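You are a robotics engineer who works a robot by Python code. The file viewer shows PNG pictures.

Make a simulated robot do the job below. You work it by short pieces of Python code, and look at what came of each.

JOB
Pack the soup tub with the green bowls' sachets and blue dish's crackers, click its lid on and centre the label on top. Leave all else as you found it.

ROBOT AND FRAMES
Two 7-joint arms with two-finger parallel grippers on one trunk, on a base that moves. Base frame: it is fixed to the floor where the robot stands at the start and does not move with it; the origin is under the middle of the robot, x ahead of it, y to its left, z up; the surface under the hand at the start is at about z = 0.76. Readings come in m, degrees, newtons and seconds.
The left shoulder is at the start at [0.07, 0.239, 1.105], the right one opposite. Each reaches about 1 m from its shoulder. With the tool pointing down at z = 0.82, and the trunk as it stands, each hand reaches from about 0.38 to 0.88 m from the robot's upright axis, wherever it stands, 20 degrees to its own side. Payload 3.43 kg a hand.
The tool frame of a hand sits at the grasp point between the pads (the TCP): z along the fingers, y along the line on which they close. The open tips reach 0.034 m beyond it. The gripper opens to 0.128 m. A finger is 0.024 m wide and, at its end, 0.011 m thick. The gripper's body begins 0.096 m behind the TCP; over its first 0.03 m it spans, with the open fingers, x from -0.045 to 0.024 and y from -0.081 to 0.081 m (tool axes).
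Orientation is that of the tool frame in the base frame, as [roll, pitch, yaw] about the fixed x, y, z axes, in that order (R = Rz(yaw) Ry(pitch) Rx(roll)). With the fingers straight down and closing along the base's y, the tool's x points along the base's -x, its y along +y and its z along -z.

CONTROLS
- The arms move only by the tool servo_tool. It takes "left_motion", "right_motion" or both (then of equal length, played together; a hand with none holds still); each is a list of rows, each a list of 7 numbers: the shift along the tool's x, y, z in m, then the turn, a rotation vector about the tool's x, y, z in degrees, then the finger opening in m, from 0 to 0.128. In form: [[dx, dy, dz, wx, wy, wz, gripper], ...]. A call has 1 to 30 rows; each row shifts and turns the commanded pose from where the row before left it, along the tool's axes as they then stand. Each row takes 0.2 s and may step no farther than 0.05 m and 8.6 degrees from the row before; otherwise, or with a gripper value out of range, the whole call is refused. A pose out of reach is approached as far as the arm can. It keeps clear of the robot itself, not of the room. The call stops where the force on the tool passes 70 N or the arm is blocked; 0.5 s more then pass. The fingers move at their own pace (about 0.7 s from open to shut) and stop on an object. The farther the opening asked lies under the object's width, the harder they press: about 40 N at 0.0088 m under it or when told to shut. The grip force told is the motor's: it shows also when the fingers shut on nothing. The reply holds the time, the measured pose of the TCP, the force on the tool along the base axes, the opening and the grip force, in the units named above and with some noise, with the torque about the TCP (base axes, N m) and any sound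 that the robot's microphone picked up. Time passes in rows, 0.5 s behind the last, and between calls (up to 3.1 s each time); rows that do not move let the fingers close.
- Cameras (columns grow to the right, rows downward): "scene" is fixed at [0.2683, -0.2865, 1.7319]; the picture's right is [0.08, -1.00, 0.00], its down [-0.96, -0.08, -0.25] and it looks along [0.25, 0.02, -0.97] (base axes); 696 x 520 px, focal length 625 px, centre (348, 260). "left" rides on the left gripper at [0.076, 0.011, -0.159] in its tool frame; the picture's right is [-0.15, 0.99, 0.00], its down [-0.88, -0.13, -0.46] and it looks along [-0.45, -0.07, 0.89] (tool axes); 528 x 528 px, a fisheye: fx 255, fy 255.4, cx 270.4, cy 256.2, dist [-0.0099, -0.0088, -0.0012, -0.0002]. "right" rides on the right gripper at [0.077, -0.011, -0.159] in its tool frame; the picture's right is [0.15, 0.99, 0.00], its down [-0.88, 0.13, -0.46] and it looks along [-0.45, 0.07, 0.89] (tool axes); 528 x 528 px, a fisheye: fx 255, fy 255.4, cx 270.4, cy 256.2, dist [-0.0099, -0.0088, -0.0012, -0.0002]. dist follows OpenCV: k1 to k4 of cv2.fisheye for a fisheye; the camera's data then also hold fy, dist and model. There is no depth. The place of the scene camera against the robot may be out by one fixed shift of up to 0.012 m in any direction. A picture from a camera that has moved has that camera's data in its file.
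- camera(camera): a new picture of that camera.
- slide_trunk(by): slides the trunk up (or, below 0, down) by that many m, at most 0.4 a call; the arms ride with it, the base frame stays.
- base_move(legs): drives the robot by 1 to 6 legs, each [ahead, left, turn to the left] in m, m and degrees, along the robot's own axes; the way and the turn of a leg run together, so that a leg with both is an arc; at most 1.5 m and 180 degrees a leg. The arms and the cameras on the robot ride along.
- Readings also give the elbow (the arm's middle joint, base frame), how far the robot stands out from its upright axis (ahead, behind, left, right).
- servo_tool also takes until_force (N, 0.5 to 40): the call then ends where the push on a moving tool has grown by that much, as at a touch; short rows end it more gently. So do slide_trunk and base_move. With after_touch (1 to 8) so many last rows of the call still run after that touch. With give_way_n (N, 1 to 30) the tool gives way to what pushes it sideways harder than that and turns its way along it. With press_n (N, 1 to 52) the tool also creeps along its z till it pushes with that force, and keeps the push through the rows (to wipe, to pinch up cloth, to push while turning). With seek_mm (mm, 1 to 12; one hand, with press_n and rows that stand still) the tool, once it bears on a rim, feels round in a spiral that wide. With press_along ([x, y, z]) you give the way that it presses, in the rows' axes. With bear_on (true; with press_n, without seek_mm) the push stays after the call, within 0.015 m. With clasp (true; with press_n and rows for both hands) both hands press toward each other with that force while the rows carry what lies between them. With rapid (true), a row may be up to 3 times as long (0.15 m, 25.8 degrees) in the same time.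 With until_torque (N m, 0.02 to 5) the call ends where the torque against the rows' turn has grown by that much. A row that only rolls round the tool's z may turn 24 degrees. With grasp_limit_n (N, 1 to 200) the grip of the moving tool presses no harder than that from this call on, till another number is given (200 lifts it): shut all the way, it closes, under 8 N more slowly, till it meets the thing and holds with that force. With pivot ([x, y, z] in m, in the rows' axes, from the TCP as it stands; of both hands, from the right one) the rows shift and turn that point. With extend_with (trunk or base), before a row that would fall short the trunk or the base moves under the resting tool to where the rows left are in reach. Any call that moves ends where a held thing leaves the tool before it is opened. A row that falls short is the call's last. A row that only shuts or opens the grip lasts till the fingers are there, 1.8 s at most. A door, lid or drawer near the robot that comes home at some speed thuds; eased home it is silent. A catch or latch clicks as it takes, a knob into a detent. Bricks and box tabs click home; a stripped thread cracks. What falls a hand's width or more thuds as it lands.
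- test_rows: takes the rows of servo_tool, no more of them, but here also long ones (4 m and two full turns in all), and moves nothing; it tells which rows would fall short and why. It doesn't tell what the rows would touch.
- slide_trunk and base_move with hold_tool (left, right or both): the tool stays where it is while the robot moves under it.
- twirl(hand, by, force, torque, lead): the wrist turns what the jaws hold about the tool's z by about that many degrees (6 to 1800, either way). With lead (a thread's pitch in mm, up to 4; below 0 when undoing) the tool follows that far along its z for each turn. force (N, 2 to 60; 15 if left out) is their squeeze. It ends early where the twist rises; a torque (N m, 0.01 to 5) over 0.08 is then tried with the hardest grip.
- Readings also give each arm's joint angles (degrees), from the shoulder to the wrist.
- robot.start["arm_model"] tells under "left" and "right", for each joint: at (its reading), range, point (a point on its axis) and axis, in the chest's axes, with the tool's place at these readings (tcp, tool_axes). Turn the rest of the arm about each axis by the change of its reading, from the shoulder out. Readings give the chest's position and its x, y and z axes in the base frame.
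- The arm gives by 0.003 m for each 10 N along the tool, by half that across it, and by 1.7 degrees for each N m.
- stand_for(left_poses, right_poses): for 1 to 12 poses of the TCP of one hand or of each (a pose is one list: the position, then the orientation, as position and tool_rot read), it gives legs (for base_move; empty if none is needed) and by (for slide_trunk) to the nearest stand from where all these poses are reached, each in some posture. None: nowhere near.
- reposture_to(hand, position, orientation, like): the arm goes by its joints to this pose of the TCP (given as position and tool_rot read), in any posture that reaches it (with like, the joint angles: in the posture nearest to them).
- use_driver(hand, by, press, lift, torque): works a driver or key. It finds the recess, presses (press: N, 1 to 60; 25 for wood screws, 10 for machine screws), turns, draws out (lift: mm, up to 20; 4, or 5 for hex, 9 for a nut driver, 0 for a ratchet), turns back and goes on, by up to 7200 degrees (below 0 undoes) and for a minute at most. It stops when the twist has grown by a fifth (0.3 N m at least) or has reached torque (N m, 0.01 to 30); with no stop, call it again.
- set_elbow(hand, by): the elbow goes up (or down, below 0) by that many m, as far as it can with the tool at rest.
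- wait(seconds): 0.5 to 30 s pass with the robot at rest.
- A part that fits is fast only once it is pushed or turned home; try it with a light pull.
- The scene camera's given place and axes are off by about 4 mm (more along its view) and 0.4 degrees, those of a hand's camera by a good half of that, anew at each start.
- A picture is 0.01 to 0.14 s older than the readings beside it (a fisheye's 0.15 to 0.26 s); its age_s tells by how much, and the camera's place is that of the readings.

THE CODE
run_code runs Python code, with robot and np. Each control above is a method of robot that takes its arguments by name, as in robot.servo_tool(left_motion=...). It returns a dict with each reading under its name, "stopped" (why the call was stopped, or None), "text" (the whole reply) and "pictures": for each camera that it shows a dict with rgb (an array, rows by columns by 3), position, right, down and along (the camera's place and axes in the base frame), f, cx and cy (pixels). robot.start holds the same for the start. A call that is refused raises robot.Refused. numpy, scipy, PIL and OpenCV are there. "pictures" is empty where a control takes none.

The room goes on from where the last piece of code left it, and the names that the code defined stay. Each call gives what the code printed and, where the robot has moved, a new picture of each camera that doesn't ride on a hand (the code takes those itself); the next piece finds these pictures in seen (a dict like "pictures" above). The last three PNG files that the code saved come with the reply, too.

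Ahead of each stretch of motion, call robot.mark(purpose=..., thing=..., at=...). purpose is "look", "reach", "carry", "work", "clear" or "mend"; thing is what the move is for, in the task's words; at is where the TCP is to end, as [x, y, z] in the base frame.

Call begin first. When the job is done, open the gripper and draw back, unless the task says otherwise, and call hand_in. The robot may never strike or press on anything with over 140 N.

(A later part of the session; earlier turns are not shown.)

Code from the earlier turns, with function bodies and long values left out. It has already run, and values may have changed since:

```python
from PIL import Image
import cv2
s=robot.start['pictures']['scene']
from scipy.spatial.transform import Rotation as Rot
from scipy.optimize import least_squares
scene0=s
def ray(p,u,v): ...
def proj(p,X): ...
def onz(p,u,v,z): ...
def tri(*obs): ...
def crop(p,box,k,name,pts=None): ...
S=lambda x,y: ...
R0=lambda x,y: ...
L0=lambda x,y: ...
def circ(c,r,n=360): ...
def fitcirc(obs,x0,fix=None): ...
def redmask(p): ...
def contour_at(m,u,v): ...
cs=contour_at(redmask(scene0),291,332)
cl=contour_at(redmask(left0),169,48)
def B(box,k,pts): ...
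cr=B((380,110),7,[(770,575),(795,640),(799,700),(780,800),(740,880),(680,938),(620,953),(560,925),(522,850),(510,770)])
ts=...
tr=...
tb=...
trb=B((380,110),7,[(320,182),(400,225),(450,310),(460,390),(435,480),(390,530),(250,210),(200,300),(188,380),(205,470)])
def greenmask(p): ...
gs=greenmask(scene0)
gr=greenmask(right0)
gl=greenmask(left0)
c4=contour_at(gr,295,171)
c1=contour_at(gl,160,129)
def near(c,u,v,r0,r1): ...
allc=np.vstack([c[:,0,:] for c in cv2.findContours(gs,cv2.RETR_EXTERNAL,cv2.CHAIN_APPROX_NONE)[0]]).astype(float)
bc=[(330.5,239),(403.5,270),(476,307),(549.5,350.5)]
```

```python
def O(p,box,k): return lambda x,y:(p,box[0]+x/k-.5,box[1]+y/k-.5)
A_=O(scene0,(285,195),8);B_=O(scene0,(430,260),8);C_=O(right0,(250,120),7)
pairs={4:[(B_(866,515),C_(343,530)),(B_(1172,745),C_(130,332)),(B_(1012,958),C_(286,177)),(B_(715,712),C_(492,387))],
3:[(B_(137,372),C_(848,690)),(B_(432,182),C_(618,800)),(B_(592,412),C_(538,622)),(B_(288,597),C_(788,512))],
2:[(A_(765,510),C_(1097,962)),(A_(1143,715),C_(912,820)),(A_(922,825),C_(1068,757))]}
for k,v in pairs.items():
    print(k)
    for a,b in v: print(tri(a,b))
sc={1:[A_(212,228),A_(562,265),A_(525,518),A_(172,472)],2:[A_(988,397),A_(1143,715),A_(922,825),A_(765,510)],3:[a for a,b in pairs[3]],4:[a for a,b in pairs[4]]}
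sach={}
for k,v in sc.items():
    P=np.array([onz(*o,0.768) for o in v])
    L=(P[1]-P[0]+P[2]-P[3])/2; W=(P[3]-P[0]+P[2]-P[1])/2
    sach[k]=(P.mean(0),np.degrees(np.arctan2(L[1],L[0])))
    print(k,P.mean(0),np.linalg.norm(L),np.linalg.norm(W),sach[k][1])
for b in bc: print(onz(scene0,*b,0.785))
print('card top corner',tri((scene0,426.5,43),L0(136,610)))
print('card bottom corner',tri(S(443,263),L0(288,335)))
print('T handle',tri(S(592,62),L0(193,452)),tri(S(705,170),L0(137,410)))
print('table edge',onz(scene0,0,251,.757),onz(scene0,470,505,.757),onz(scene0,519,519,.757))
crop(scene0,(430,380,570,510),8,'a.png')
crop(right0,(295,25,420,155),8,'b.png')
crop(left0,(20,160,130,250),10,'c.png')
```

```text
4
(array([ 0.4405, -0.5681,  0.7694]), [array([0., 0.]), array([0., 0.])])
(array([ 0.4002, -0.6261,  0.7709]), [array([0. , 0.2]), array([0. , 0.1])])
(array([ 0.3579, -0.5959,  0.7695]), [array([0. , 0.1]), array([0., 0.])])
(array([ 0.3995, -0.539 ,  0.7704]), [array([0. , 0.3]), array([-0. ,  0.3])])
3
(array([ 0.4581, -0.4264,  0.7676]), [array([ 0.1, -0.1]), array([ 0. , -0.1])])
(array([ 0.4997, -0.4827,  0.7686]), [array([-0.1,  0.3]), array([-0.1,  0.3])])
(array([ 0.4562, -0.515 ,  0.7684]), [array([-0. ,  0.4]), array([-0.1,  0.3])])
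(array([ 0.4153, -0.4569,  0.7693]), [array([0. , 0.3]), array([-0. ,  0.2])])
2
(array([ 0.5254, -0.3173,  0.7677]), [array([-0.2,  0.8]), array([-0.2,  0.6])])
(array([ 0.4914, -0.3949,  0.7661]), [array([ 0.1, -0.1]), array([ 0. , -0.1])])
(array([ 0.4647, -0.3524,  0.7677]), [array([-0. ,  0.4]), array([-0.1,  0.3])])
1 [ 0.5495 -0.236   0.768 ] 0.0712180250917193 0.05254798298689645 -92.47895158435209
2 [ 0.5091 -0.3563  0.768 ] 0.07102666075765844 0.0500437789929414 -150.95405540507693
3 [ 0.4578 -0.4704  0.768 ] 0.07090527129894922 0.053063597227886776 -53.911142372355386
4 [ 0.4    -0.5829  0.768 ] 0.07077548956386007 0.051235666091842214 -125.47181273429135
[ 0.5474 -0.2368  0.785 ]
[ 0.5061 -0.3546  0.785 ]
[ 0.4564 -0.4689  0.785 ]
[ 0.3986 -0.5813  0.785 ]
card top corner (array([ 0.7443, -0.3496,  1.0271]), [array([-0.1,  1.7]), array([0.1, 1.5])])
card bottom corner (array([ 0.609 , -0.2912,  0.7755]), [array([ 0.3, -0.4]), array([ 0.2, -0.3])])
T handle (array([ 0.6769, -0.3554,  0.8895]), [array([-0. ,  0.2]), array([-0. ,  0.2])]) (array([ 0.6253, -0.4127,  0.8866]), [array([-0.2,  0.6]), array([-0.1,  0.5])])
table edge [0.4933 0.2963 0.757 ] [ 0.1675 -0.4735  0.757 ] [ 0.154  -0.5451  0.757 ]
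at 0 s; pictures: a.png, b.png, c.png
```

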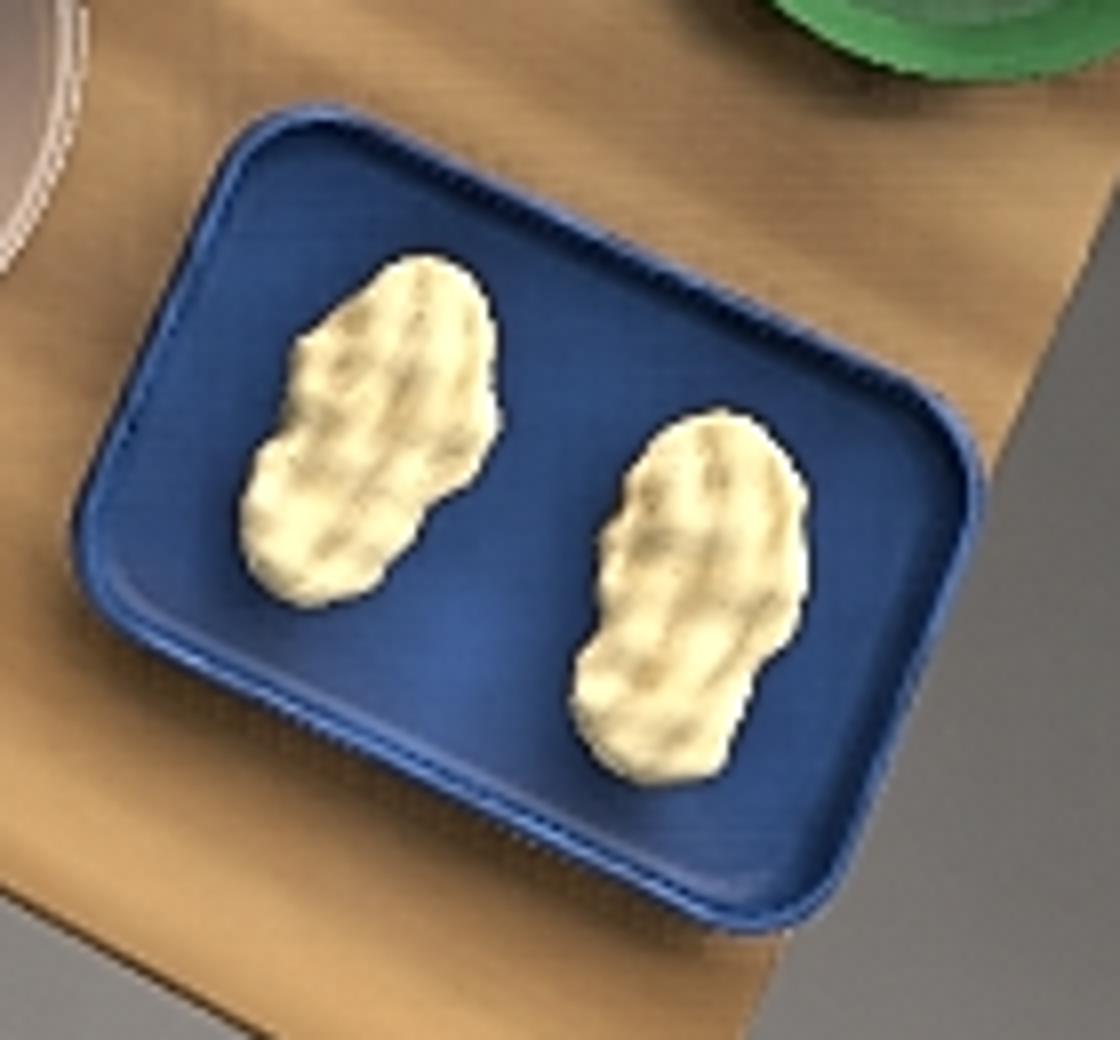

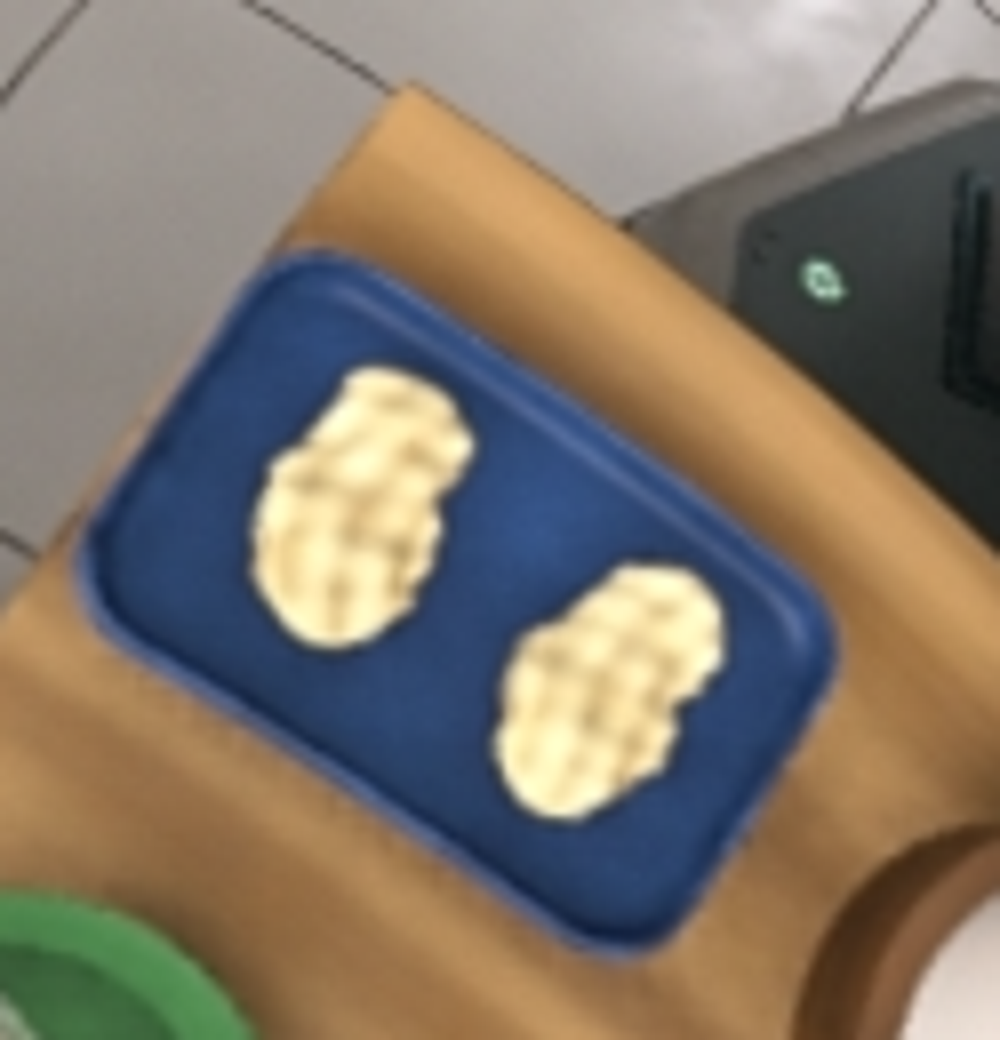

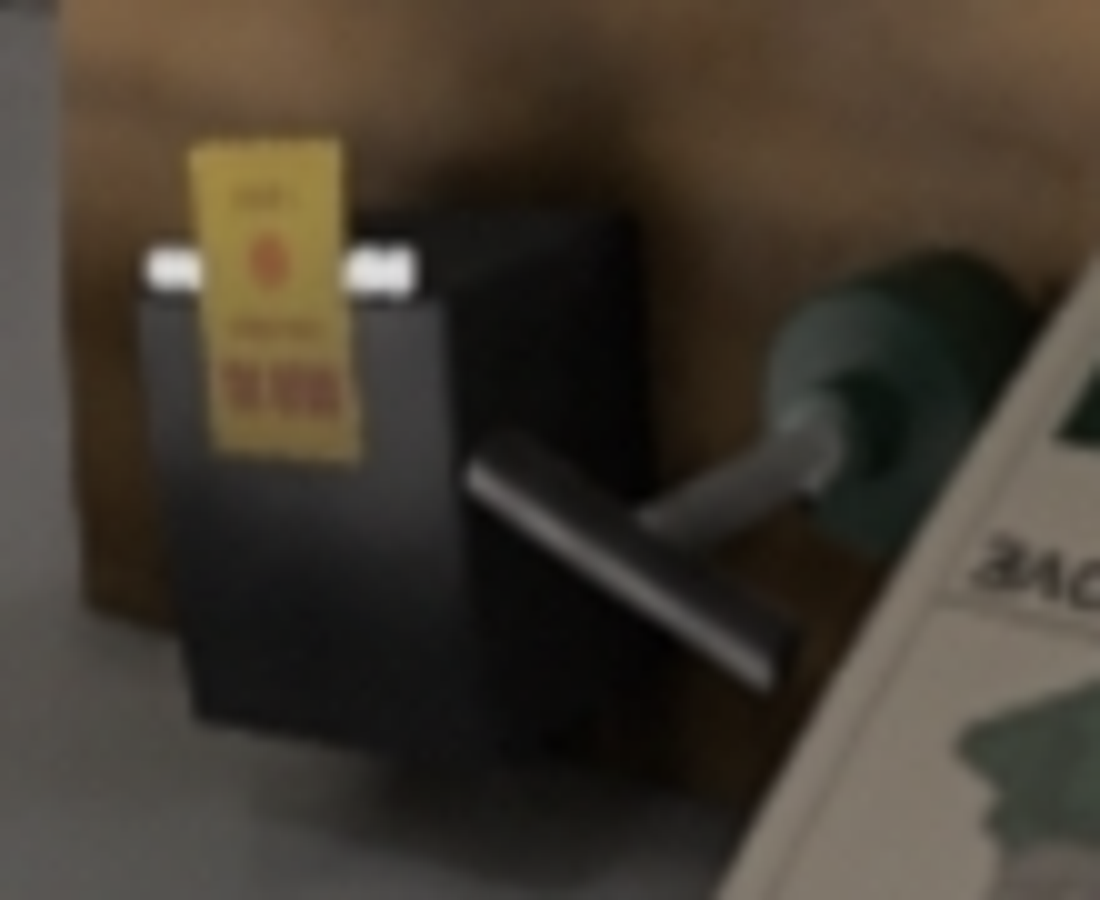

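```python
from scipy.spatial.transform import Slerp
st=dict(robot.start)
RD=Rot.from_matrix(np.diag([-1.,1,-1]))
def Rd(psi): return Rot.from_euler('z',psi,degrees=True)*RD
def pose(h): return np.array(st[h+'_position']),Rot.from_euler('xyz',st[h+'_tool_rot'],degrees=True)
def P6(p,R): return [*map(float,p),*map(float,R.as_euler('xyz',degrees=True))]
gcmd={'left':0.128,'right':0.128}
def upd(r,show=('right',)):
    st.update({k:v for k,v in r.items() if k!='pictures'})
    print('t',r.get('time_s'),'stopped:',r['stopped'])
    for h in show:
        print(' ',h,r[h+'_position'],r[h+'_tool_rot'],'F',r[h+'_contact_force'],'T',r[h+'_ft_torque'],'w',r[h+'_gripper_width'],'g',r[h+'_grip_force'],'j',r[h+'_joint angles'])
    known=set(robot.start.keys())
    for l in r['text'].split('\n'):
        if l.split(':')[0] not in known: print('  >',l)
    return r
def dense(p0,R0_,g0,wps,blend=0.04):
    # wps: (pos,R or None,grip or None); corners rounded
    P=[np.array(p0,float)]+[np.array(w[0],float) for w in wps]
    pts=[P[0]];idx=[0]
    for i in range(1,len(P)):
        if i<len(P)-1:
            a=P[i]-P[i-1];b=P[i+1]-P[i];la=np.linalg.norm(a);lb=np.linalg.norm(b)
            ra=min(blend,la*.5);rb=min(blend,lb*.5)
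            s_=P[i]-a/max(la,1e-9)*ra;e=P[i]+b/max(lb,1e-9)*rb
            pts+=list(np.linspace(pts[-1],s_,41)[1:])
            for t in np.linspace(0,1,41)[1:]: pts.append((1-t)**2*s_+2*t*(1-t)*P[i]+t*t*e)
            idx.append(len(pts)-21)
        else:
            pts+=list(np.linspace(pts[-1],P[i],41)[1:]);idx.append(len(pts)-1)
    pts=np.array(pts);sl=np.r_[0,np.cumsum(np.linalg.norm(np.diff(pts,axis=0),axis=1)+1e-7)]
    ks=[0];Rs=[R0_];kg=[0];G=[g0]
    for i,w in enumerate(wps):
        if w[1] is not None: ks.append(sl[idx[i+1]]);Rs.append(w[1])
        if w[2] is not None: kg.append(sl[idx[i+1]]);G.append(w[2])
    if ks[-1]<sl[-1]: ks.append(sl[-1]);Rs.append(Rs[-1])
    return pts,Slerp(ks,Rot.concatenate(Rs))(sl),np.interp(sl,kg,G)
def plan(h,wps,blend=0.04,v=0.04,w=8.0,n=None,start=None):
    p0,R0_=start or pose(h)
    pts,Rs,G=dense(p0,R0_,gcmd[h],wps,blend)
    c=np.maximum(np.linalg.norm(np.diff(pts,axis=0),axis=1)/v,np.degrees((Rs[:-1].inv()*Rs[1:]).magnitude())/w)+1e-7
    c=np.r_[0,np.cumsum(c)]
    def prof(n):
        k=np.arange(n);return np.minimum(1,np.minimum((k+.7)/2.2,(n-1-k+.6)/2.6))
    if n is None:
        n=1
        while prof(n).sum()<c[-1]: n+=1
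    q=np.cumsum(prof(n));q=np.minimum(q/q[-1]*c[-1],c[-1])
    Pq=np.stack([np.interp(q,c,pts[:,i]) for i in range(3)],1);Rq=Slerp(c,Rs)(q);Gq=np.interp(q,c,G)
    rows=[];p=p0;R=R0_
    for i in range(n):
        rows.append([*map(float,R.inv().apply(Pq[i]-p)),*map(float,(R.inv()*Rq[i]).as_rotvec(degrees=True)),float(np.clip(Gq[i],0,.128))]);p=Pq[i];R=Rq[i]
    return rows
def hold(g,n=1): return [[0,0,0,0,0,0,g]]*n
def run(h,rows,**kw):
    r=robot.servo_tool(**{h+'_motion':rows},**kw);gcmd[h]=rows[-1][6];return upd(r,(h,))
def cam(c):
    return robot.camera(camera=c)['pictures'][c]
TUB=np.array([0.3283,-0.3415]);LID=np.array([0.394,-0.190])
for ang in (90,67,105):
    u=np.array([np.cos(np.radians(ang)),np.sin(np.radians(ang))])
    Lp=[P6([*(c+0.073*u),z],Rd(ang-180)) for c,z in ((LID,0.82),(LID,0.93),(TUB,0.93),(TUB,0.89))]
    Rp=[P6([*(c-0.073*u),z],Rd(ang)) for c,z in ((LID,0.82),(LID,0.93),(TUB,0.93),(TUB,0.89))]
    r=robot.stand_for(left_poses=Lp,right_poses=Rp);print(ang,r['text'] if r else r)
Rp=[P6([*sach[k][0][:2],0.797],Rd(a)) for k,a in ((4,54.5),(2,29),(3,-54),(1,-92.5))]+[P6([.27,-.475,.8],Rd(-20)),P6([.245,-.534,.8],Rd(-10)),P6([*TUB,.81],Rd(40))]
print(robot.stand_for(right_poses=Rp)['text'])
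rows=plan('right',[([0.398,-0.586,0.86],Rd(54.5),0.066)])
print(len(rows),robot.test_rows(right_motion=rows)['text'])
```

```text
90 legs: []
by: 0.0
67 legs: []
by: 0.2
105 legs: []
by: -0.1
legs: []
by: 0.1
9 every row is in reach
at 0 s; pictures: scene
```

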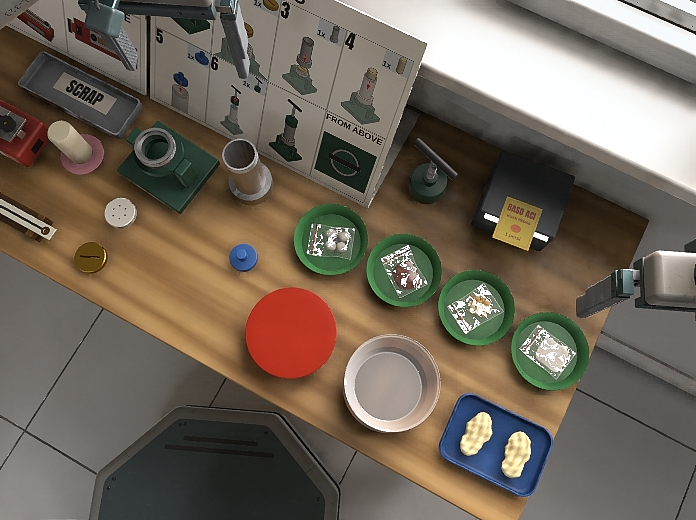

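```python
def longrows(h,poses,g=0.06):
    p,R=pose(h);rows=[]
    for q,Q in poses:
        q=np.array(q,float)
        rows.append([*map(float,R.inv().apply(q-p)),*map(float,(R.inv()*Q).as_rotvec(degrees=True)),g]);p,R=q,Q
    return rows
seq=[([.398,-.586,.797],Rd(54.5)),([.39,-.56,.93],Rd(54)),([*TUB,.93],Rd(42)),([*TUB,.81],Rd(42)),([*TUB,.93],Rd(42)),([.509,-.356,.8],Rd(29)),([*TUB,.93],Rd(-12)),([*TUB,.83],Rd(-12)),([.458,-.47,.8],Rd(-54)),([*TUB,.93],Rd(-73)),([*TUB,.84],Rd(-73)),([.55,-.236,.8],Rd(-92)),([*TUB,.86],Rd(-50)),([.27,-.475,.8],Rd(-20)),([.245,-.534,.8],Rd(-10))]
print(robot.test_rows(right_motion=longrows('right',seq))['text'])
AM=robot.start['arm_model']
def fk(h,q):
    m=AM[h];R=np.eye(3);t=np.zeros(3);pts=[]
    for i in range(7):
        pt=np.array(m['point'][i]);pts.append(R@pt+t)
        Ri=Rot.from_rotvec(np.array(m['axis'][i])/np.linalg.norm(m['axis'][i])*np.radians(q[i]-m['at'][i])).as_matrix()
        t=R@(pt-Ri@pt)+t;R=R@Ri
    return R@np.array(m['tcp'])+t,R@np.array(m['tool_axes']).T,np.array(pts)
def ik(h,p,Rt,q0,chest=(0.004,-0.002,1.104),head=0):
    H=Rot.from_euler('z',head,degrees=True)
    pc=H.inv().apply(np.array(p)-chest);Rc=H.inv()*Rt
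    rg=np.array(AM[h]['range']);mid=rg.mean(1);hw=(rg[:,1]-rg[:,0])/2
    def res(q):
        a,b,_=fk(h,q)
        return np.r_[(a-pc)*1000,(Rc.inv()*Rot.from_matrix(b)).as_rotvec(degrees=True)*3,((q-mid)/hw)**7*1.0,(q-q0)*0.002]
    r=least_squares(res,np.clip(q0,rg[:,0]+.1,rg[:,1]-.1),bounds=(rg[:,0],rg[:,1]))
    return r.x,np.linalg.norm(r.fun[:6]),np.min(np.minimum(r.x-rg[:,0],rg[:,1]-r.x)),H.apply(fk(h,r.x)[2][3])+chest
def Rh(yaw,pitch,roll):
    # fingers along yaw, pitched down; roll +90: tool y up, -90: tool y down
    z=np.array([np.cos(np.radians(yaw))*np.cos(np.radians(pitch)),np.sin(np.radians(yaw))*np.cos(np.radians(pitch)),-np.sin(np.radians(pitch))])
    y=np.array([0,0,1.])-z*z[2];y/=np.linalg.norm(y);y*=np.sign(roll)
    return Rot.from_matrix(np.stack([np.cross(y,z),y,z],1))
for chest,head,ang in (((0.004,-0.002,1.104),0,90),((0.004,-0.002,1.25),0,90),((-0.1,-0.06,1.104),-23,67),((-0.08,-0.06,1.2),-23,67)):
    print(chest,head)
    u=np.array([np.cos(np.radians(ang)),np.sin(np.radians(ang))])
    q=np.array(AM['right']['at'])
    for p,R in [seq[i] for i in (0,3,10,11,13)]+[([*(c-.073*u),z],Rd(ang)) for c,z in ((LID,.82),(TUB,.9))]+[([.525,-.5,.84],Rh(-20,5,90)),([.525,-.5,.84],Rh(-20,5,-90))]:
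        q,e,m,el=ik('right',p,R,q,chest,head);print('  R',np.round(p,2),np.round(q),round(e,1),round(m),el.round(2))
    q=np.array(AM['left']['at'])
    for p,R in [([*(c+.073*u),z],Rd(ang-180)) for c,z in ((LID,.82),(TUB,.9))]:
        q,e,m,el=ik('left',p,R,q,chest,head);print('  L',np.round(p,2),np.round(q),round(e,1),round(m),el.round(2))
```

```text
right hand would fall short: row 3, 4, 5, 7, 8, 10, 11, 13, 14, 15 (row 3: joint 4 at its end (1 is at the shoulder); short by 0.045 m and 2.0 degrees; another posture of the arm reaches the last pose; with extend_with the robot looks for a place from which the rows are in reach)
(0.004, -0.002, 1.104) 0
  R [ 0.4  -0.59  0.8 ] [  1. 100. -23. 113.  92. -66. -34.] 0.0 31 [ 0.1  -0.66  1.17]
  R [ 0.33 -0.34  0.81] [  34.   71.  -40.  144.   82. -101.   23.] 15.9 0 [ 0.18 -0.64  0.99]
  R [ 0.33 -0.34  0.84] [  42.   72.  -41.  144.   89. -102.  139.] 18.6 0 [ 0.19 -0.64  1.01]
  R [ 0.55 -0.24  0.8 ] [ 77.  47. -84. 113.  81. -90. 157.] 0.0 15 [ 0.38 -0.53  1.04]
  R [ 0.27 -0.48  0.8 ] [ 61. 104. -82. 143.  78. -72.  62.] 0.0 1 [ 0.01 -0.66  1.14]
  R [ 0.39 -0.26  0.82] [  90.   59. -100.  141.   82.  -83.   -8.] 0.0 3 [ 0.32 -0.59  1.1 ]
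  R [ 0.33 -0.41  0.9 ] [ 93.  90. -87. 144.  96. -94. -36.] 0.0 0 [ 0.1  -0.67  1.11]
  R [ 0.52 -0.5   0.84] [  61.   81. -110.  131.  -39.  -81. -150.] 0.0 13 [ 0.15 -0.66  1.05]
  R [ 0.52 -0.5   0.84] [ 39.  81. -85. 131. -39. -78.  27.] 0.0 13 [ 0.13 -0.66  1.03]
  L [ 0.39 -0.12  0.82] [  93.   -1. -101.  113.  -91.   79. -156.] 0.0 16 [0.5  0.2  1.12]
  L [ 0.33 -0.27  0.9 ] [  97.  -22.  -90.   94.  -83.   86. -153.] 0.0 1 [0.45 0.05 1.15]
(0.004, -0.002, 1.25) 0
  R [ 0.4  -0.59  0.8 ] [ -2.  81. -24. 104.  74. -68. -35.] 0.0 40 [ 0.1  -0.66  1.17]
  R [ 0.33 -0.34  0.81] [ 28.  70. -62. 138.  54. -83.  23.] 0.0 6 [ 0.17 -0.63  1.11]
  R [ 0.33 -0.34  0.84] [ 26.  70. -56. 141.  58. -87. 138.] 0.0 3 [ 0.16 -0.63  1.11]
  R [ 0.55 -0.24  0.8 ] [ 49.  41. -66. 104.  60. -92. 148.] 0.0 23 [ 0.34 -0.5   1.04]
  R [ 0.27 -0.48  0.8 ] [ 32.  92. -79. 133.  55. -56.  72.] 0.0 11 [ 0.08 -0.67  1.24]
  R [ 0.39 -0.26  0.82] [ 64.  57. -96. 132.  60. -80. -11.] 0.0 12 [ 0.3  -0.58  1.13]
  R [ 0.33 -0.41  0.9 ] [ 63.  87. -87. 140.  70. -76. -34.] 0.0 4 [ 0.12 -0.66  1.23]
  R [ 0.52 -0.5   0.84] [  41.   68. -103.  112.  -49.  -84. -138.] 0.0 31 [ 0.19 -0.62  1.1 ]
  R [ 0.52 -0.5   0.84] [ 14.  67. -69. 112. -53. -74.  34.] 0.0 32 [ 0.13 -0.62  1.07]
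  L [ 0.39 -0.12  0.82] [  84.   -4. -116.  106. -103.   68. -156.] 0.0 16 [0.49 0.18 1.19]
  L [ 0.33 -0.27  0.9 ] [  74.  -22.  -96.   92. -105.   91. -155.] 0.0 1 [0.44 0.05 1.14]
(-0.1, -0.06, 1.104) -23
  R [ 0.4  -0.59  0.8 ] [-66. 147.  36.  91. 115. -49. -38.] 14.4 0 [ 0.1  -0.64  1.23]
  R [ 0.33 -0.34  0.81] [-66. 147.  50. 124.  92. -45.  19.] 52.1 0 [ 0.11 -0.64  1.24]
  R [ 0.33 -0.34  0.84] [-66. 147.  55. 123.  95. -51. 133.] 41.7 0 [ 0.11 -0.63  1.24]
  R [ 0.55 -0.24  0.8 ] [-66. 147.  52. 114.  92. -25. 147.] 212.4 0 [ 0.11 -0.63  1.24]
  R [ 0.27 -0.48  0.8 ] [-63. 143.  39. 121.  94. -51.  69.] 0.0 3 [ 0.07 -0.65  1.25]
  R [ 0.37 -0.26  0.82] [-66. 147.  54. 126.  91. -38.  -2.] 105.6 0 [ 0.11 -0.63  1.24]
  R [ 0.3  -0.41  0.9 ] [-61. 145.  57. 120. 104. -65. -14.] 0.0 2 [ 0.09 -0.64  1.27]
  R [ 0.52 -0.5   0.84] [-66. 147.  29. 115. 164.  51.  54.] 90.5 0 [ 0.1  -0.64  1.23]
  R [ 0.52 -0.5   0.84] [ -66.  147.   29.  115.  164.   51. -126.] 90.5 0 [ 0.1  -0.64  1.23]
  L [ 0.42 -0.12  0.82] [ 125.   16. -147.  125.  -91.   37. -172.] 23.6 0 [0.42 0.09 1.32]
  L [ 0.36 -0.27  0.9 ] [  90.   14.  -85.  109.  -90.   95. -172.] 11.8 0 [0.47 0.04 1.11]
(-0.08, -0.06, 1.2) -23
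  R [ 0.4  -0.59  0.8 ] [ 69.  43. -83.  86.  75. -82. -34.] 0.0 33 [ 0.08 -0.67  1.09]
  R [ 0.33 -0.34  0.81] [  77.   31. -100.  116.   73.  -80.   22.] 0.0 28 [ 0.16 -0.63  1.11]
  R [ 0.33 -0.34  0.84] [ 78.  31. -97. 118.  76. -83. 138.] 0.0 26 [ 0.16 -0.63  1.12]
  R [ 0.55 -0.24  0.8 ] [ 76.  -0. -94.  64.  79. -81. 134.] 0.0 23 [ 0.28 -0.44  1.1 ]
  R [ 0.27 -0.48  0.8 ] [ 75.  50. -98. 119.  71. -78.  69.] 0.0 25 [ 0.03 -0.7   1.12]
  R [ 0.37 -0.26  0.82] [  81.   18. -102.  109.   77.  -79.    4.] 0.0 35 [ 0.23 -0.56  1.13]
  R [ 0.3  -0.41  0.9 ] [  90.   41. -102.  123.   84.  -80.   -8.] 0.0 21 [ 0.1  -0.68  1.2 ]
  R [ 0.52 -0.5   0.84] [ 30.  31. -57.  99. 139.  50.  -5.] 0.0 25 [ 0.   -0.57  0.88]
  R [ 0.52 -0.5   0.84] [ 14.  15. -27.  99. 146.  33. 142.] 0.0 18 [-0.03 -0.44  0.8 ]
  L [ 0.42 -0.12  0.82] [ 111.   15. -147.  119.  -97.   36. -172.] 5.3 0 [0.48 0.07 1.33]
  L [ 0.36 -0.27  0.9 ] [  96.   11. -108.  110.  -90.   72. -172.] 2.6 0 [0.49 0.02 1.24]
at 0 s; pictures: scene
```

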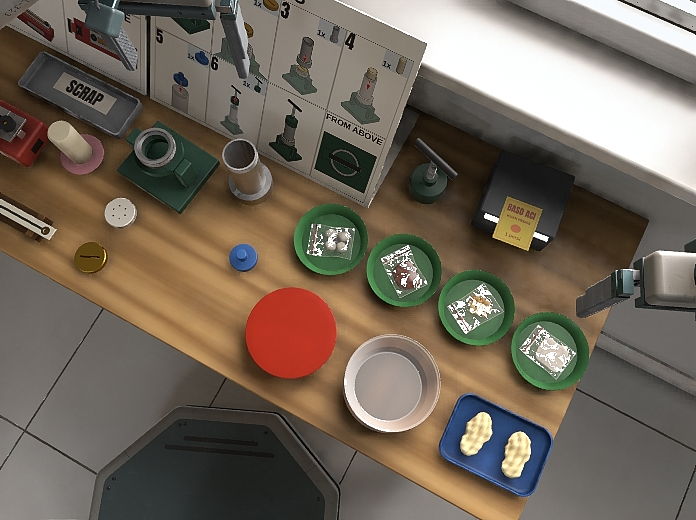

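```python
def evalstand(chest,head,ang,verbose=False):
    u=np.array([np.cos(np.radians(ang)),np.sin(np.radians(ang))]);out=[]
    for p,R in [seq[i] for i in (0,2,3,5,8,13,14)]+[([.27,-.475,.93],Rd(-20))]+[([*(c-.073*u),z],Rd(ang)) for c,z in ((LID,.82),(TUB,.92))]+[([.525,-.5,.84],Rh(-20,5,-90))]:
        q,e,m,el=ik('right',p,R,np.array([50,50,-70,115,70 if R.as_matrix()[2,2]<-.9 else -40,-80,20.]),chest,head);out.append(round(m) if e<1 else -1)
        if verbose: print('  R',np.round(p,2),np.round(q),el.round(2))
    for p,R,j7 in [([.55,-.236,.8],Rd(87),-20),([*TUB,.82],Rd(0),-80)]+[([*(c+.073*u),z],Rd(ang-180),-140) for c,z in ((LID,.82),(TUB,.92))]:
        q,e,m,el=ik('left',p,R,np.array([85,5,-85,90,-85,85,j7*1.]),chest,head);out.append(round(m) if e<1 else -1)
        if verbose: print('  L',np.round(p,2),np.round(q),el.round(2))
    return out
for x,y,hd in ((-.12,0,0),(-.12,-.1,0),(-.14,-.18,0),(-.08,-.05,-12),(-.08,-.1,-12),(0,0,-23),(-.04,0,-23),(-.06,-.06,-23),(0,0,-35)):
    print(x,y,hd,evalstand((x,y,1.104),hd,120))
```

```text
-0.12 0 0 [32, 16, 16, 33, 32, 17, 20, 17, 32, 25, 29, -1, -1, 22, 2]
-0.12 -0.1 0 [32, 13, 13, 33, 33, 8, 9, 8, 33, 20, 23, 14, 7, 30, 15]
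-0.14 -0.18 0 [33, 18, 18, 33, 33, 8, 6, 7, 34, 23, 25, 24, 18, 23, 26]
-0.08 -0.05 -12 [33, 16, 16, 33, 33, 13, 15, 13, 34, 24, 27, 27, 13, 23, 19]
-0.08 -0.1 -12 [33, 15, 15, 34, 33, 9, 10, 9, 34, 22, 24, 34, 19, 18, 25]
0 0 -23 [33, 12, 12, 34, 33, 13, 17, 13, 28, 21, 25, 36, 14, 13, 18]
-0.04 0 -23 [33, 18, 18, 34, 33, 19, 22, 19, 34, 28, 31, 35, 17, 17, 22]
-0.06 -0.06 -23 [33, 20, 20, 34, 33, 17, 18, 16, 34, 29, 30, 35, 25, 11, 27]
0 0 -35 [33, 21, 21, 34, 34, 22, 25, 21, 34, 31, 33, 35, 27, 4, 25]
at 0 s; pictures: none, as the robot has not moved
```

```python
robot.mark(purpose='reach',thing="sachet in the first green bowl",at=[0.553,-0.258,1.074])
r=upd(robot.base_move(legs=[[-0.085,-0.04,-15]],hold_tool='right'),('left','right'))
print(r['robot x, y, heading'],r['chest position'],r['left_elbow'],r['right_elbow'])
s1=cam('scene');print({k:v for k,v in s1.items() if k!='rgb'})
left1=cam('left');Image.fromarray(left1['rgb']).resize((1056,1056),Image.LANCZOS).save('a.png')
```

```text
t 3.1 stopped: None
  left [0.5555, -0.2598, 1.0733] [179.9, -0.1, 164.8] F [0.8, 0.0, 0.1] T [0.04, -0.01, -0.02] w 0.1278 g 0.1 j [103.1, -0.3, -77.1, 57.0, -85.8, 107.7, -120.6]
  right [0.4238, -0.6223, 1.0334] [179.8, -0.2, 179.7] F [-0.1, -0.3, 0.5] T [0.03, -0.02, -0.02] w 0.1277 g 0.0 j [-42.8, 139.0, 31.5, 80.3, 128.2, -76.7, 1.7]
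[-0.0854, -0.0293, -15.2] [-0.0831, -0.0305, 1.1043] [0.4322, 0.0422, 1.2105] [0.0862, -0.6019, 1.3318]
{'position': array([ 0.2683, -0.2865,  1.7319]), 'right': array([ 0.0788, -0.9969,  0.    ]), 'down': array([-0.9644, -0.0762, -0.2532]), 'along': array([ 0.2524,  0.0199, -0.9674]), 'f': 624.9, 'cx': 348.0, 'cy': 260.0, 'age_s': 0.105}
at 3 s; pictures: scene, a.png
```

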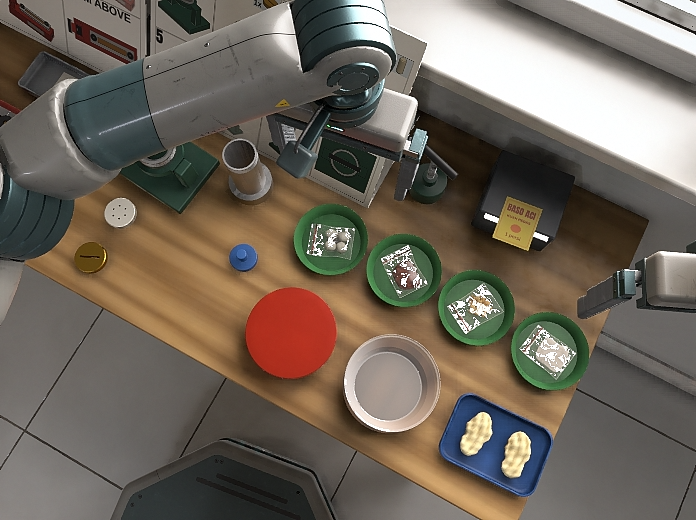

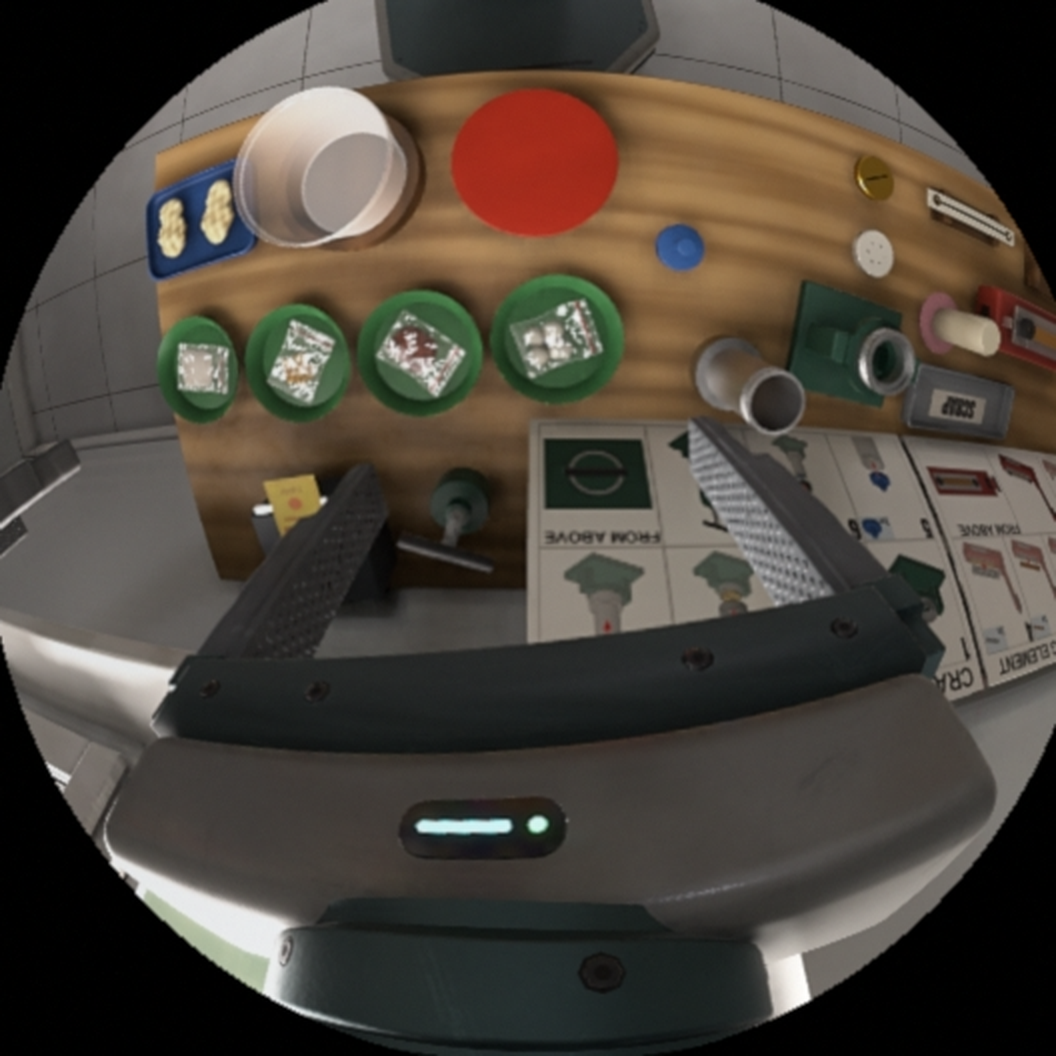

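```python
tgt=[0.549,-0.240,0.845]
rows=plan('left',[(tgt,Rd(87.5),0.066)])
t=robot.test_rows(left_motion=rows)['text'];print(len(rows),t)
print(robot.test_rows(left_motion=longrows('left',[(tgt,Rd(87.5)),([.549,-.24,.795],Rd(87.5)),([.5,-.26,.94],Rd(70)),([*TUB,.94],Rd(20)),([*TUB,.81],Rd(20))]))['text'])
if 'every row' in t:
    robot.mark(purpose='reach',thing="sachet in the first green bowl",at=[0.549,-0.240,0.798])
    run('left',rows)
    left2=cam('left');Image.fromarray(left2['rgb']).resize((1056,1056),Image.LANCZOS).save('a.png')
    crop(left2,(170,140,370,340),6,'b.png')
```

```text
15 every row is in reach
every row is in reach
t 7.4 stopped: None
  left [0.547, -0.2378, 0.8467] [180.0, 0.1, -92.6] F [0.2, 0.7, -0.5] T [0.03, 0.03, -0.02] w 0.0668 g 0.1 j [90.2, 7.1, -93.2, 73.7, -89.2, 86.9, -10.9]
  > left joints allow a turn about the tool's z of: [160.0, -180.0]
at 7 s; pictures: scene, a.png, b.png
```

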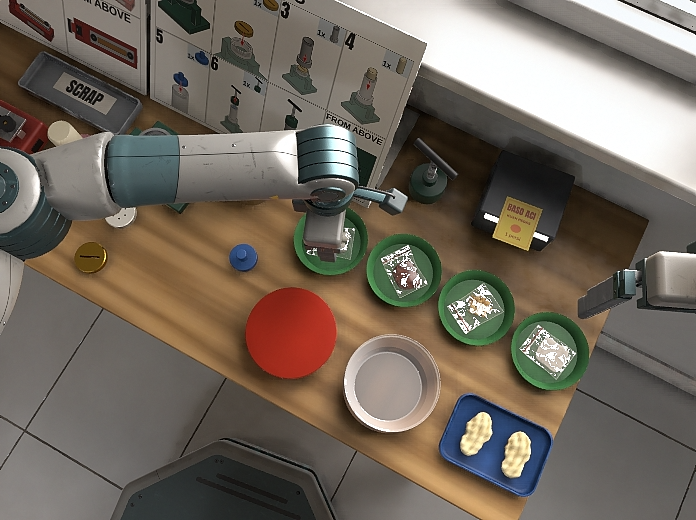

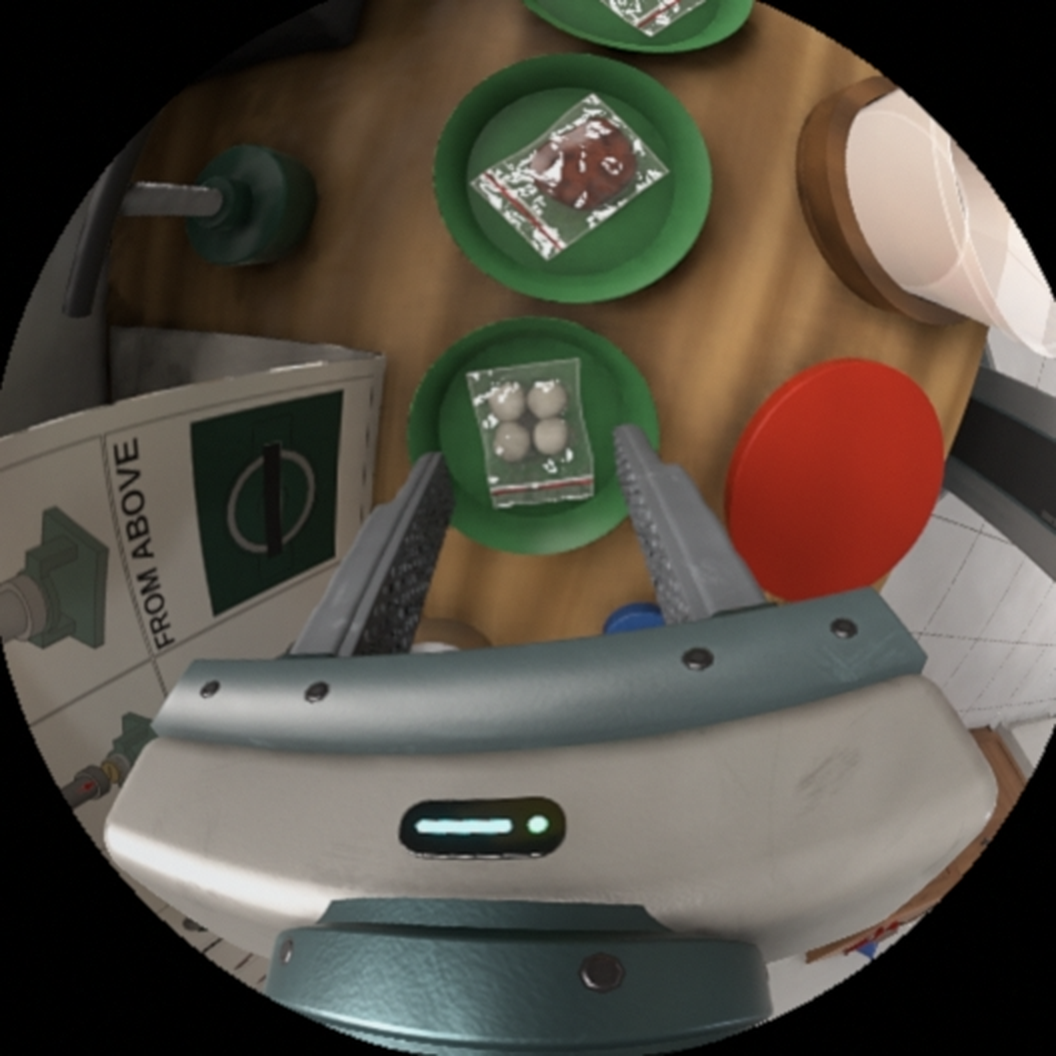

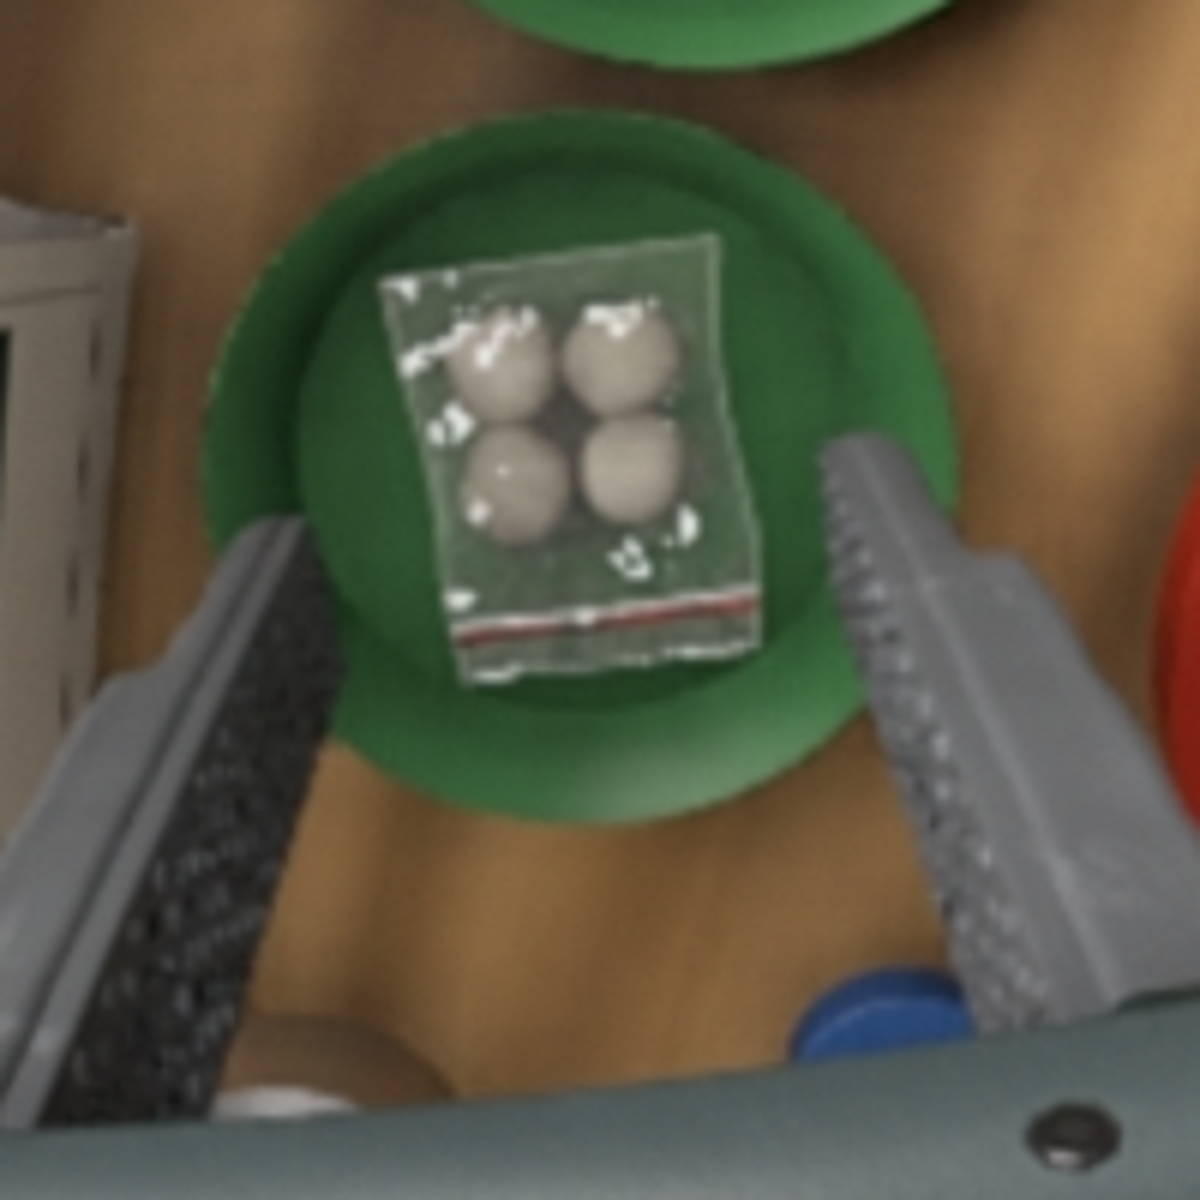

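```python
r=robot.camera(camera='left');print(r['text']);left2b=r['pictures']['left'];print(left2['position'],left2b['position'])
D_=O(left2,(170,140),6);E_=O(left2,(0,0),2);F_=O(left1,(0,0),2)
lc=[D_(464,688),D_(379,280),D_(717,235),D_(760,652)]
for a,b in zip(sc[1],lc): print(tri(a,b),onz(*b,.769))
print(np.mean([onz(*b,.769) for b in lc],0))
for a,b in zip(sc[2],[E_(470,182),E_(593,92),E_(669,172),E_(549,261)]): print(tri(a,b),onz(*b,.769))
p,R=pose('left')
tips=[p+R.apply([x,y*.0334,.034]) for x in (.012,-.012) for y in (-1,1)]
print((proj(left2,tips)-[170,140]+.5)*6)
fl=B((170,140),6,[(560,168),(400,228),(310,350),(298,440),(400,655),(560,712),(700,690),(850,380),(800,270),(690,190)])
fs=B((285,195),8,[(370,150),(500,185),(590,290),(607,380),(570,505),(480,580),(370,603),(250,570),(160,480),(135,375),(170,260),(260,178)])
print('floor',fitcirc([(scene0,fs),(left2,fl)],[.55,-.24,.76,.05]))
cl2=contour_at(redmask(left2),420,240);cl1=contour_at(redmask(left1),267,80)
print('lid',fitcirc([(scene0,cs[::6]),(left1,cl1[::5]),(left2,cl2[(cl2[:,0]>425)&(cl2[:,1]<285)][::4]),(right0,cr)],[.4,-.2,.8,.065]))
crop(left2,(350,20,528,310),4,'a.png')
```

```text
taken
[ 0.5321 -0.3142  1.0055] [ 0.5321 -0.3142  1.0055]
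(array([ 0.5779, -0.2017,  0.7681]), [array([-0.1, -0.6]), array([ 0.9, -0.6])]) [ 0.5788 -0.2017  0.769 ]
(array([ 0.5772, -0.273 ,  0.7607]), [array([-0.1, -0.2]), array([ 0.2, -0.3])]) [ 0.5759 -0.2742  0.769 ]
(array([ 0.5225, -0.2698,  0.7634]), [array([ 0., -0.]), array([-0., -0.])]) [ 0.5228 -0.2708  0.769 ]
(array([ 0.5265, -0.1982,  0.7664]), [array([-0.3, -0.5]), array([ 0.6, -0.7])]) [ 0.5273 -0.1987  0.769 ]
[ 0.5512 -0.2363  0.769 ]
(array([ 0.5542, -0.3617,  0.7688]), [array([ 0.8, -0.4]), array([1.1, 1. ])]) [ 0.555  -0.3629  0.769 ]
(array([ 0.4916, -0.3961,  0.769 ]), [array([ 1.1, -0.5]), array([1.3, 1.4])]) [ 0.4925 -0.3978  0.769 ]
(array([ 0.4656, -0.353 ,  0.7673]), [array([ 0.3, -0. ]), array([0.1, 0.4])]) [ 0.4661 -0.3531  0.769 ]
(array([ 0.5278, -0.318 ,  0.7638]), [array([0.2, 0. ]), array([0. , 0.4])]) [ 0.5279 -0.3183  0.769 ]
[[346.5915 513.6577]
 [839.5484 444.707 ]
 [382.4587 671.4097]
 [854.2832 608.4475]]
floor (array([ 0.5511, -0.2366,  0.761 ,  0.0481]), np.float64(0.5981758191088108))
lid (array([ 0.3939, -0.1913,  0.7984,  0.0675]), np.float64(1.3961245205274173))
at 7 s; pictures: a.png
```

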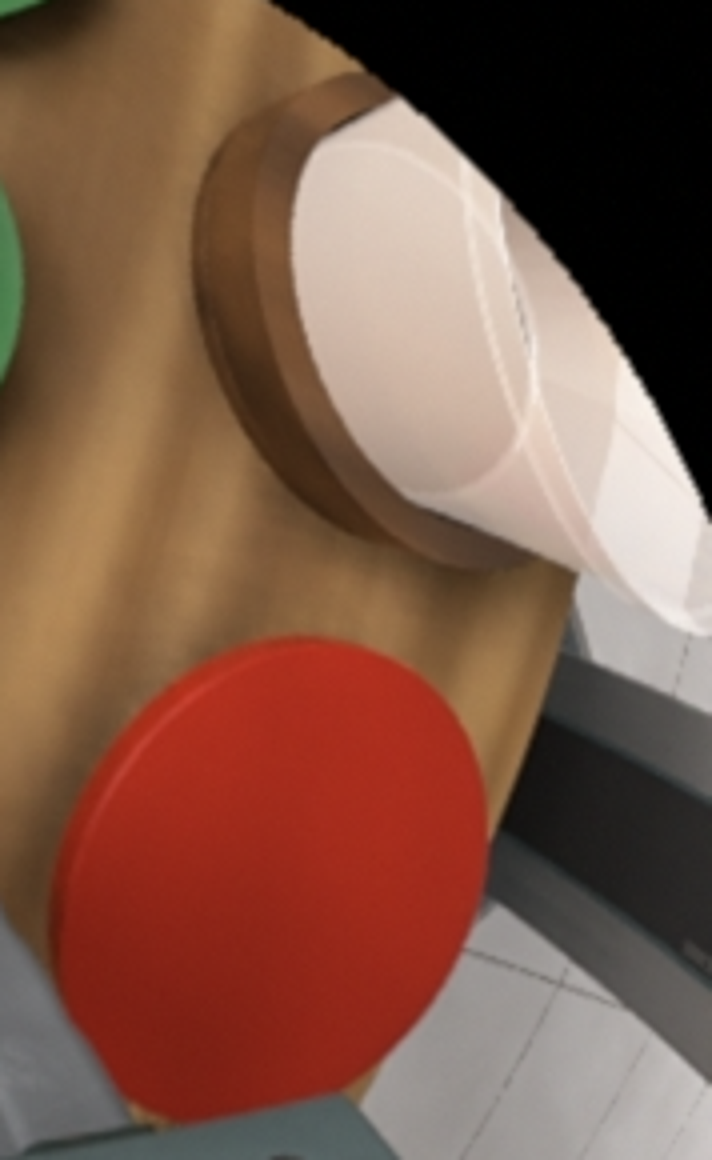

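```python
rows=plan('left',[([0.548,-0.239,0.795],None,0.066)],v=0.006)
r=run('left',rows,until_force=3)
left3=cam('left');crop(left3,(170,140,370,340),5,'a.png')
```

```text
t 10.3 stopped: stopped in row 11 (left hand): the force on the tool changed by as much as was asked; the commanded pose now lies on the row's line, as far along as the tool got
  left [0.5491, -0.2405, 0.8003] [-179.9, 0.1, -92.6] F [0.0, 0.0, 0.5] T [-0.02, 0.01, 0.01] w 0.0663 g 0.0 j [86.7, 6.5, -94.9, 72.0, -91.8, 83.9, -11.7]
  > left joints allow a turn about the tool's z of: [160.0, -180.0]
  > stopped in row 11 (left hand): the force on the tool changed by as much as was asked; the commanded pose now lies on the row's line, as far along as the tool got
at 10 s; pictures: scene, a.png
```

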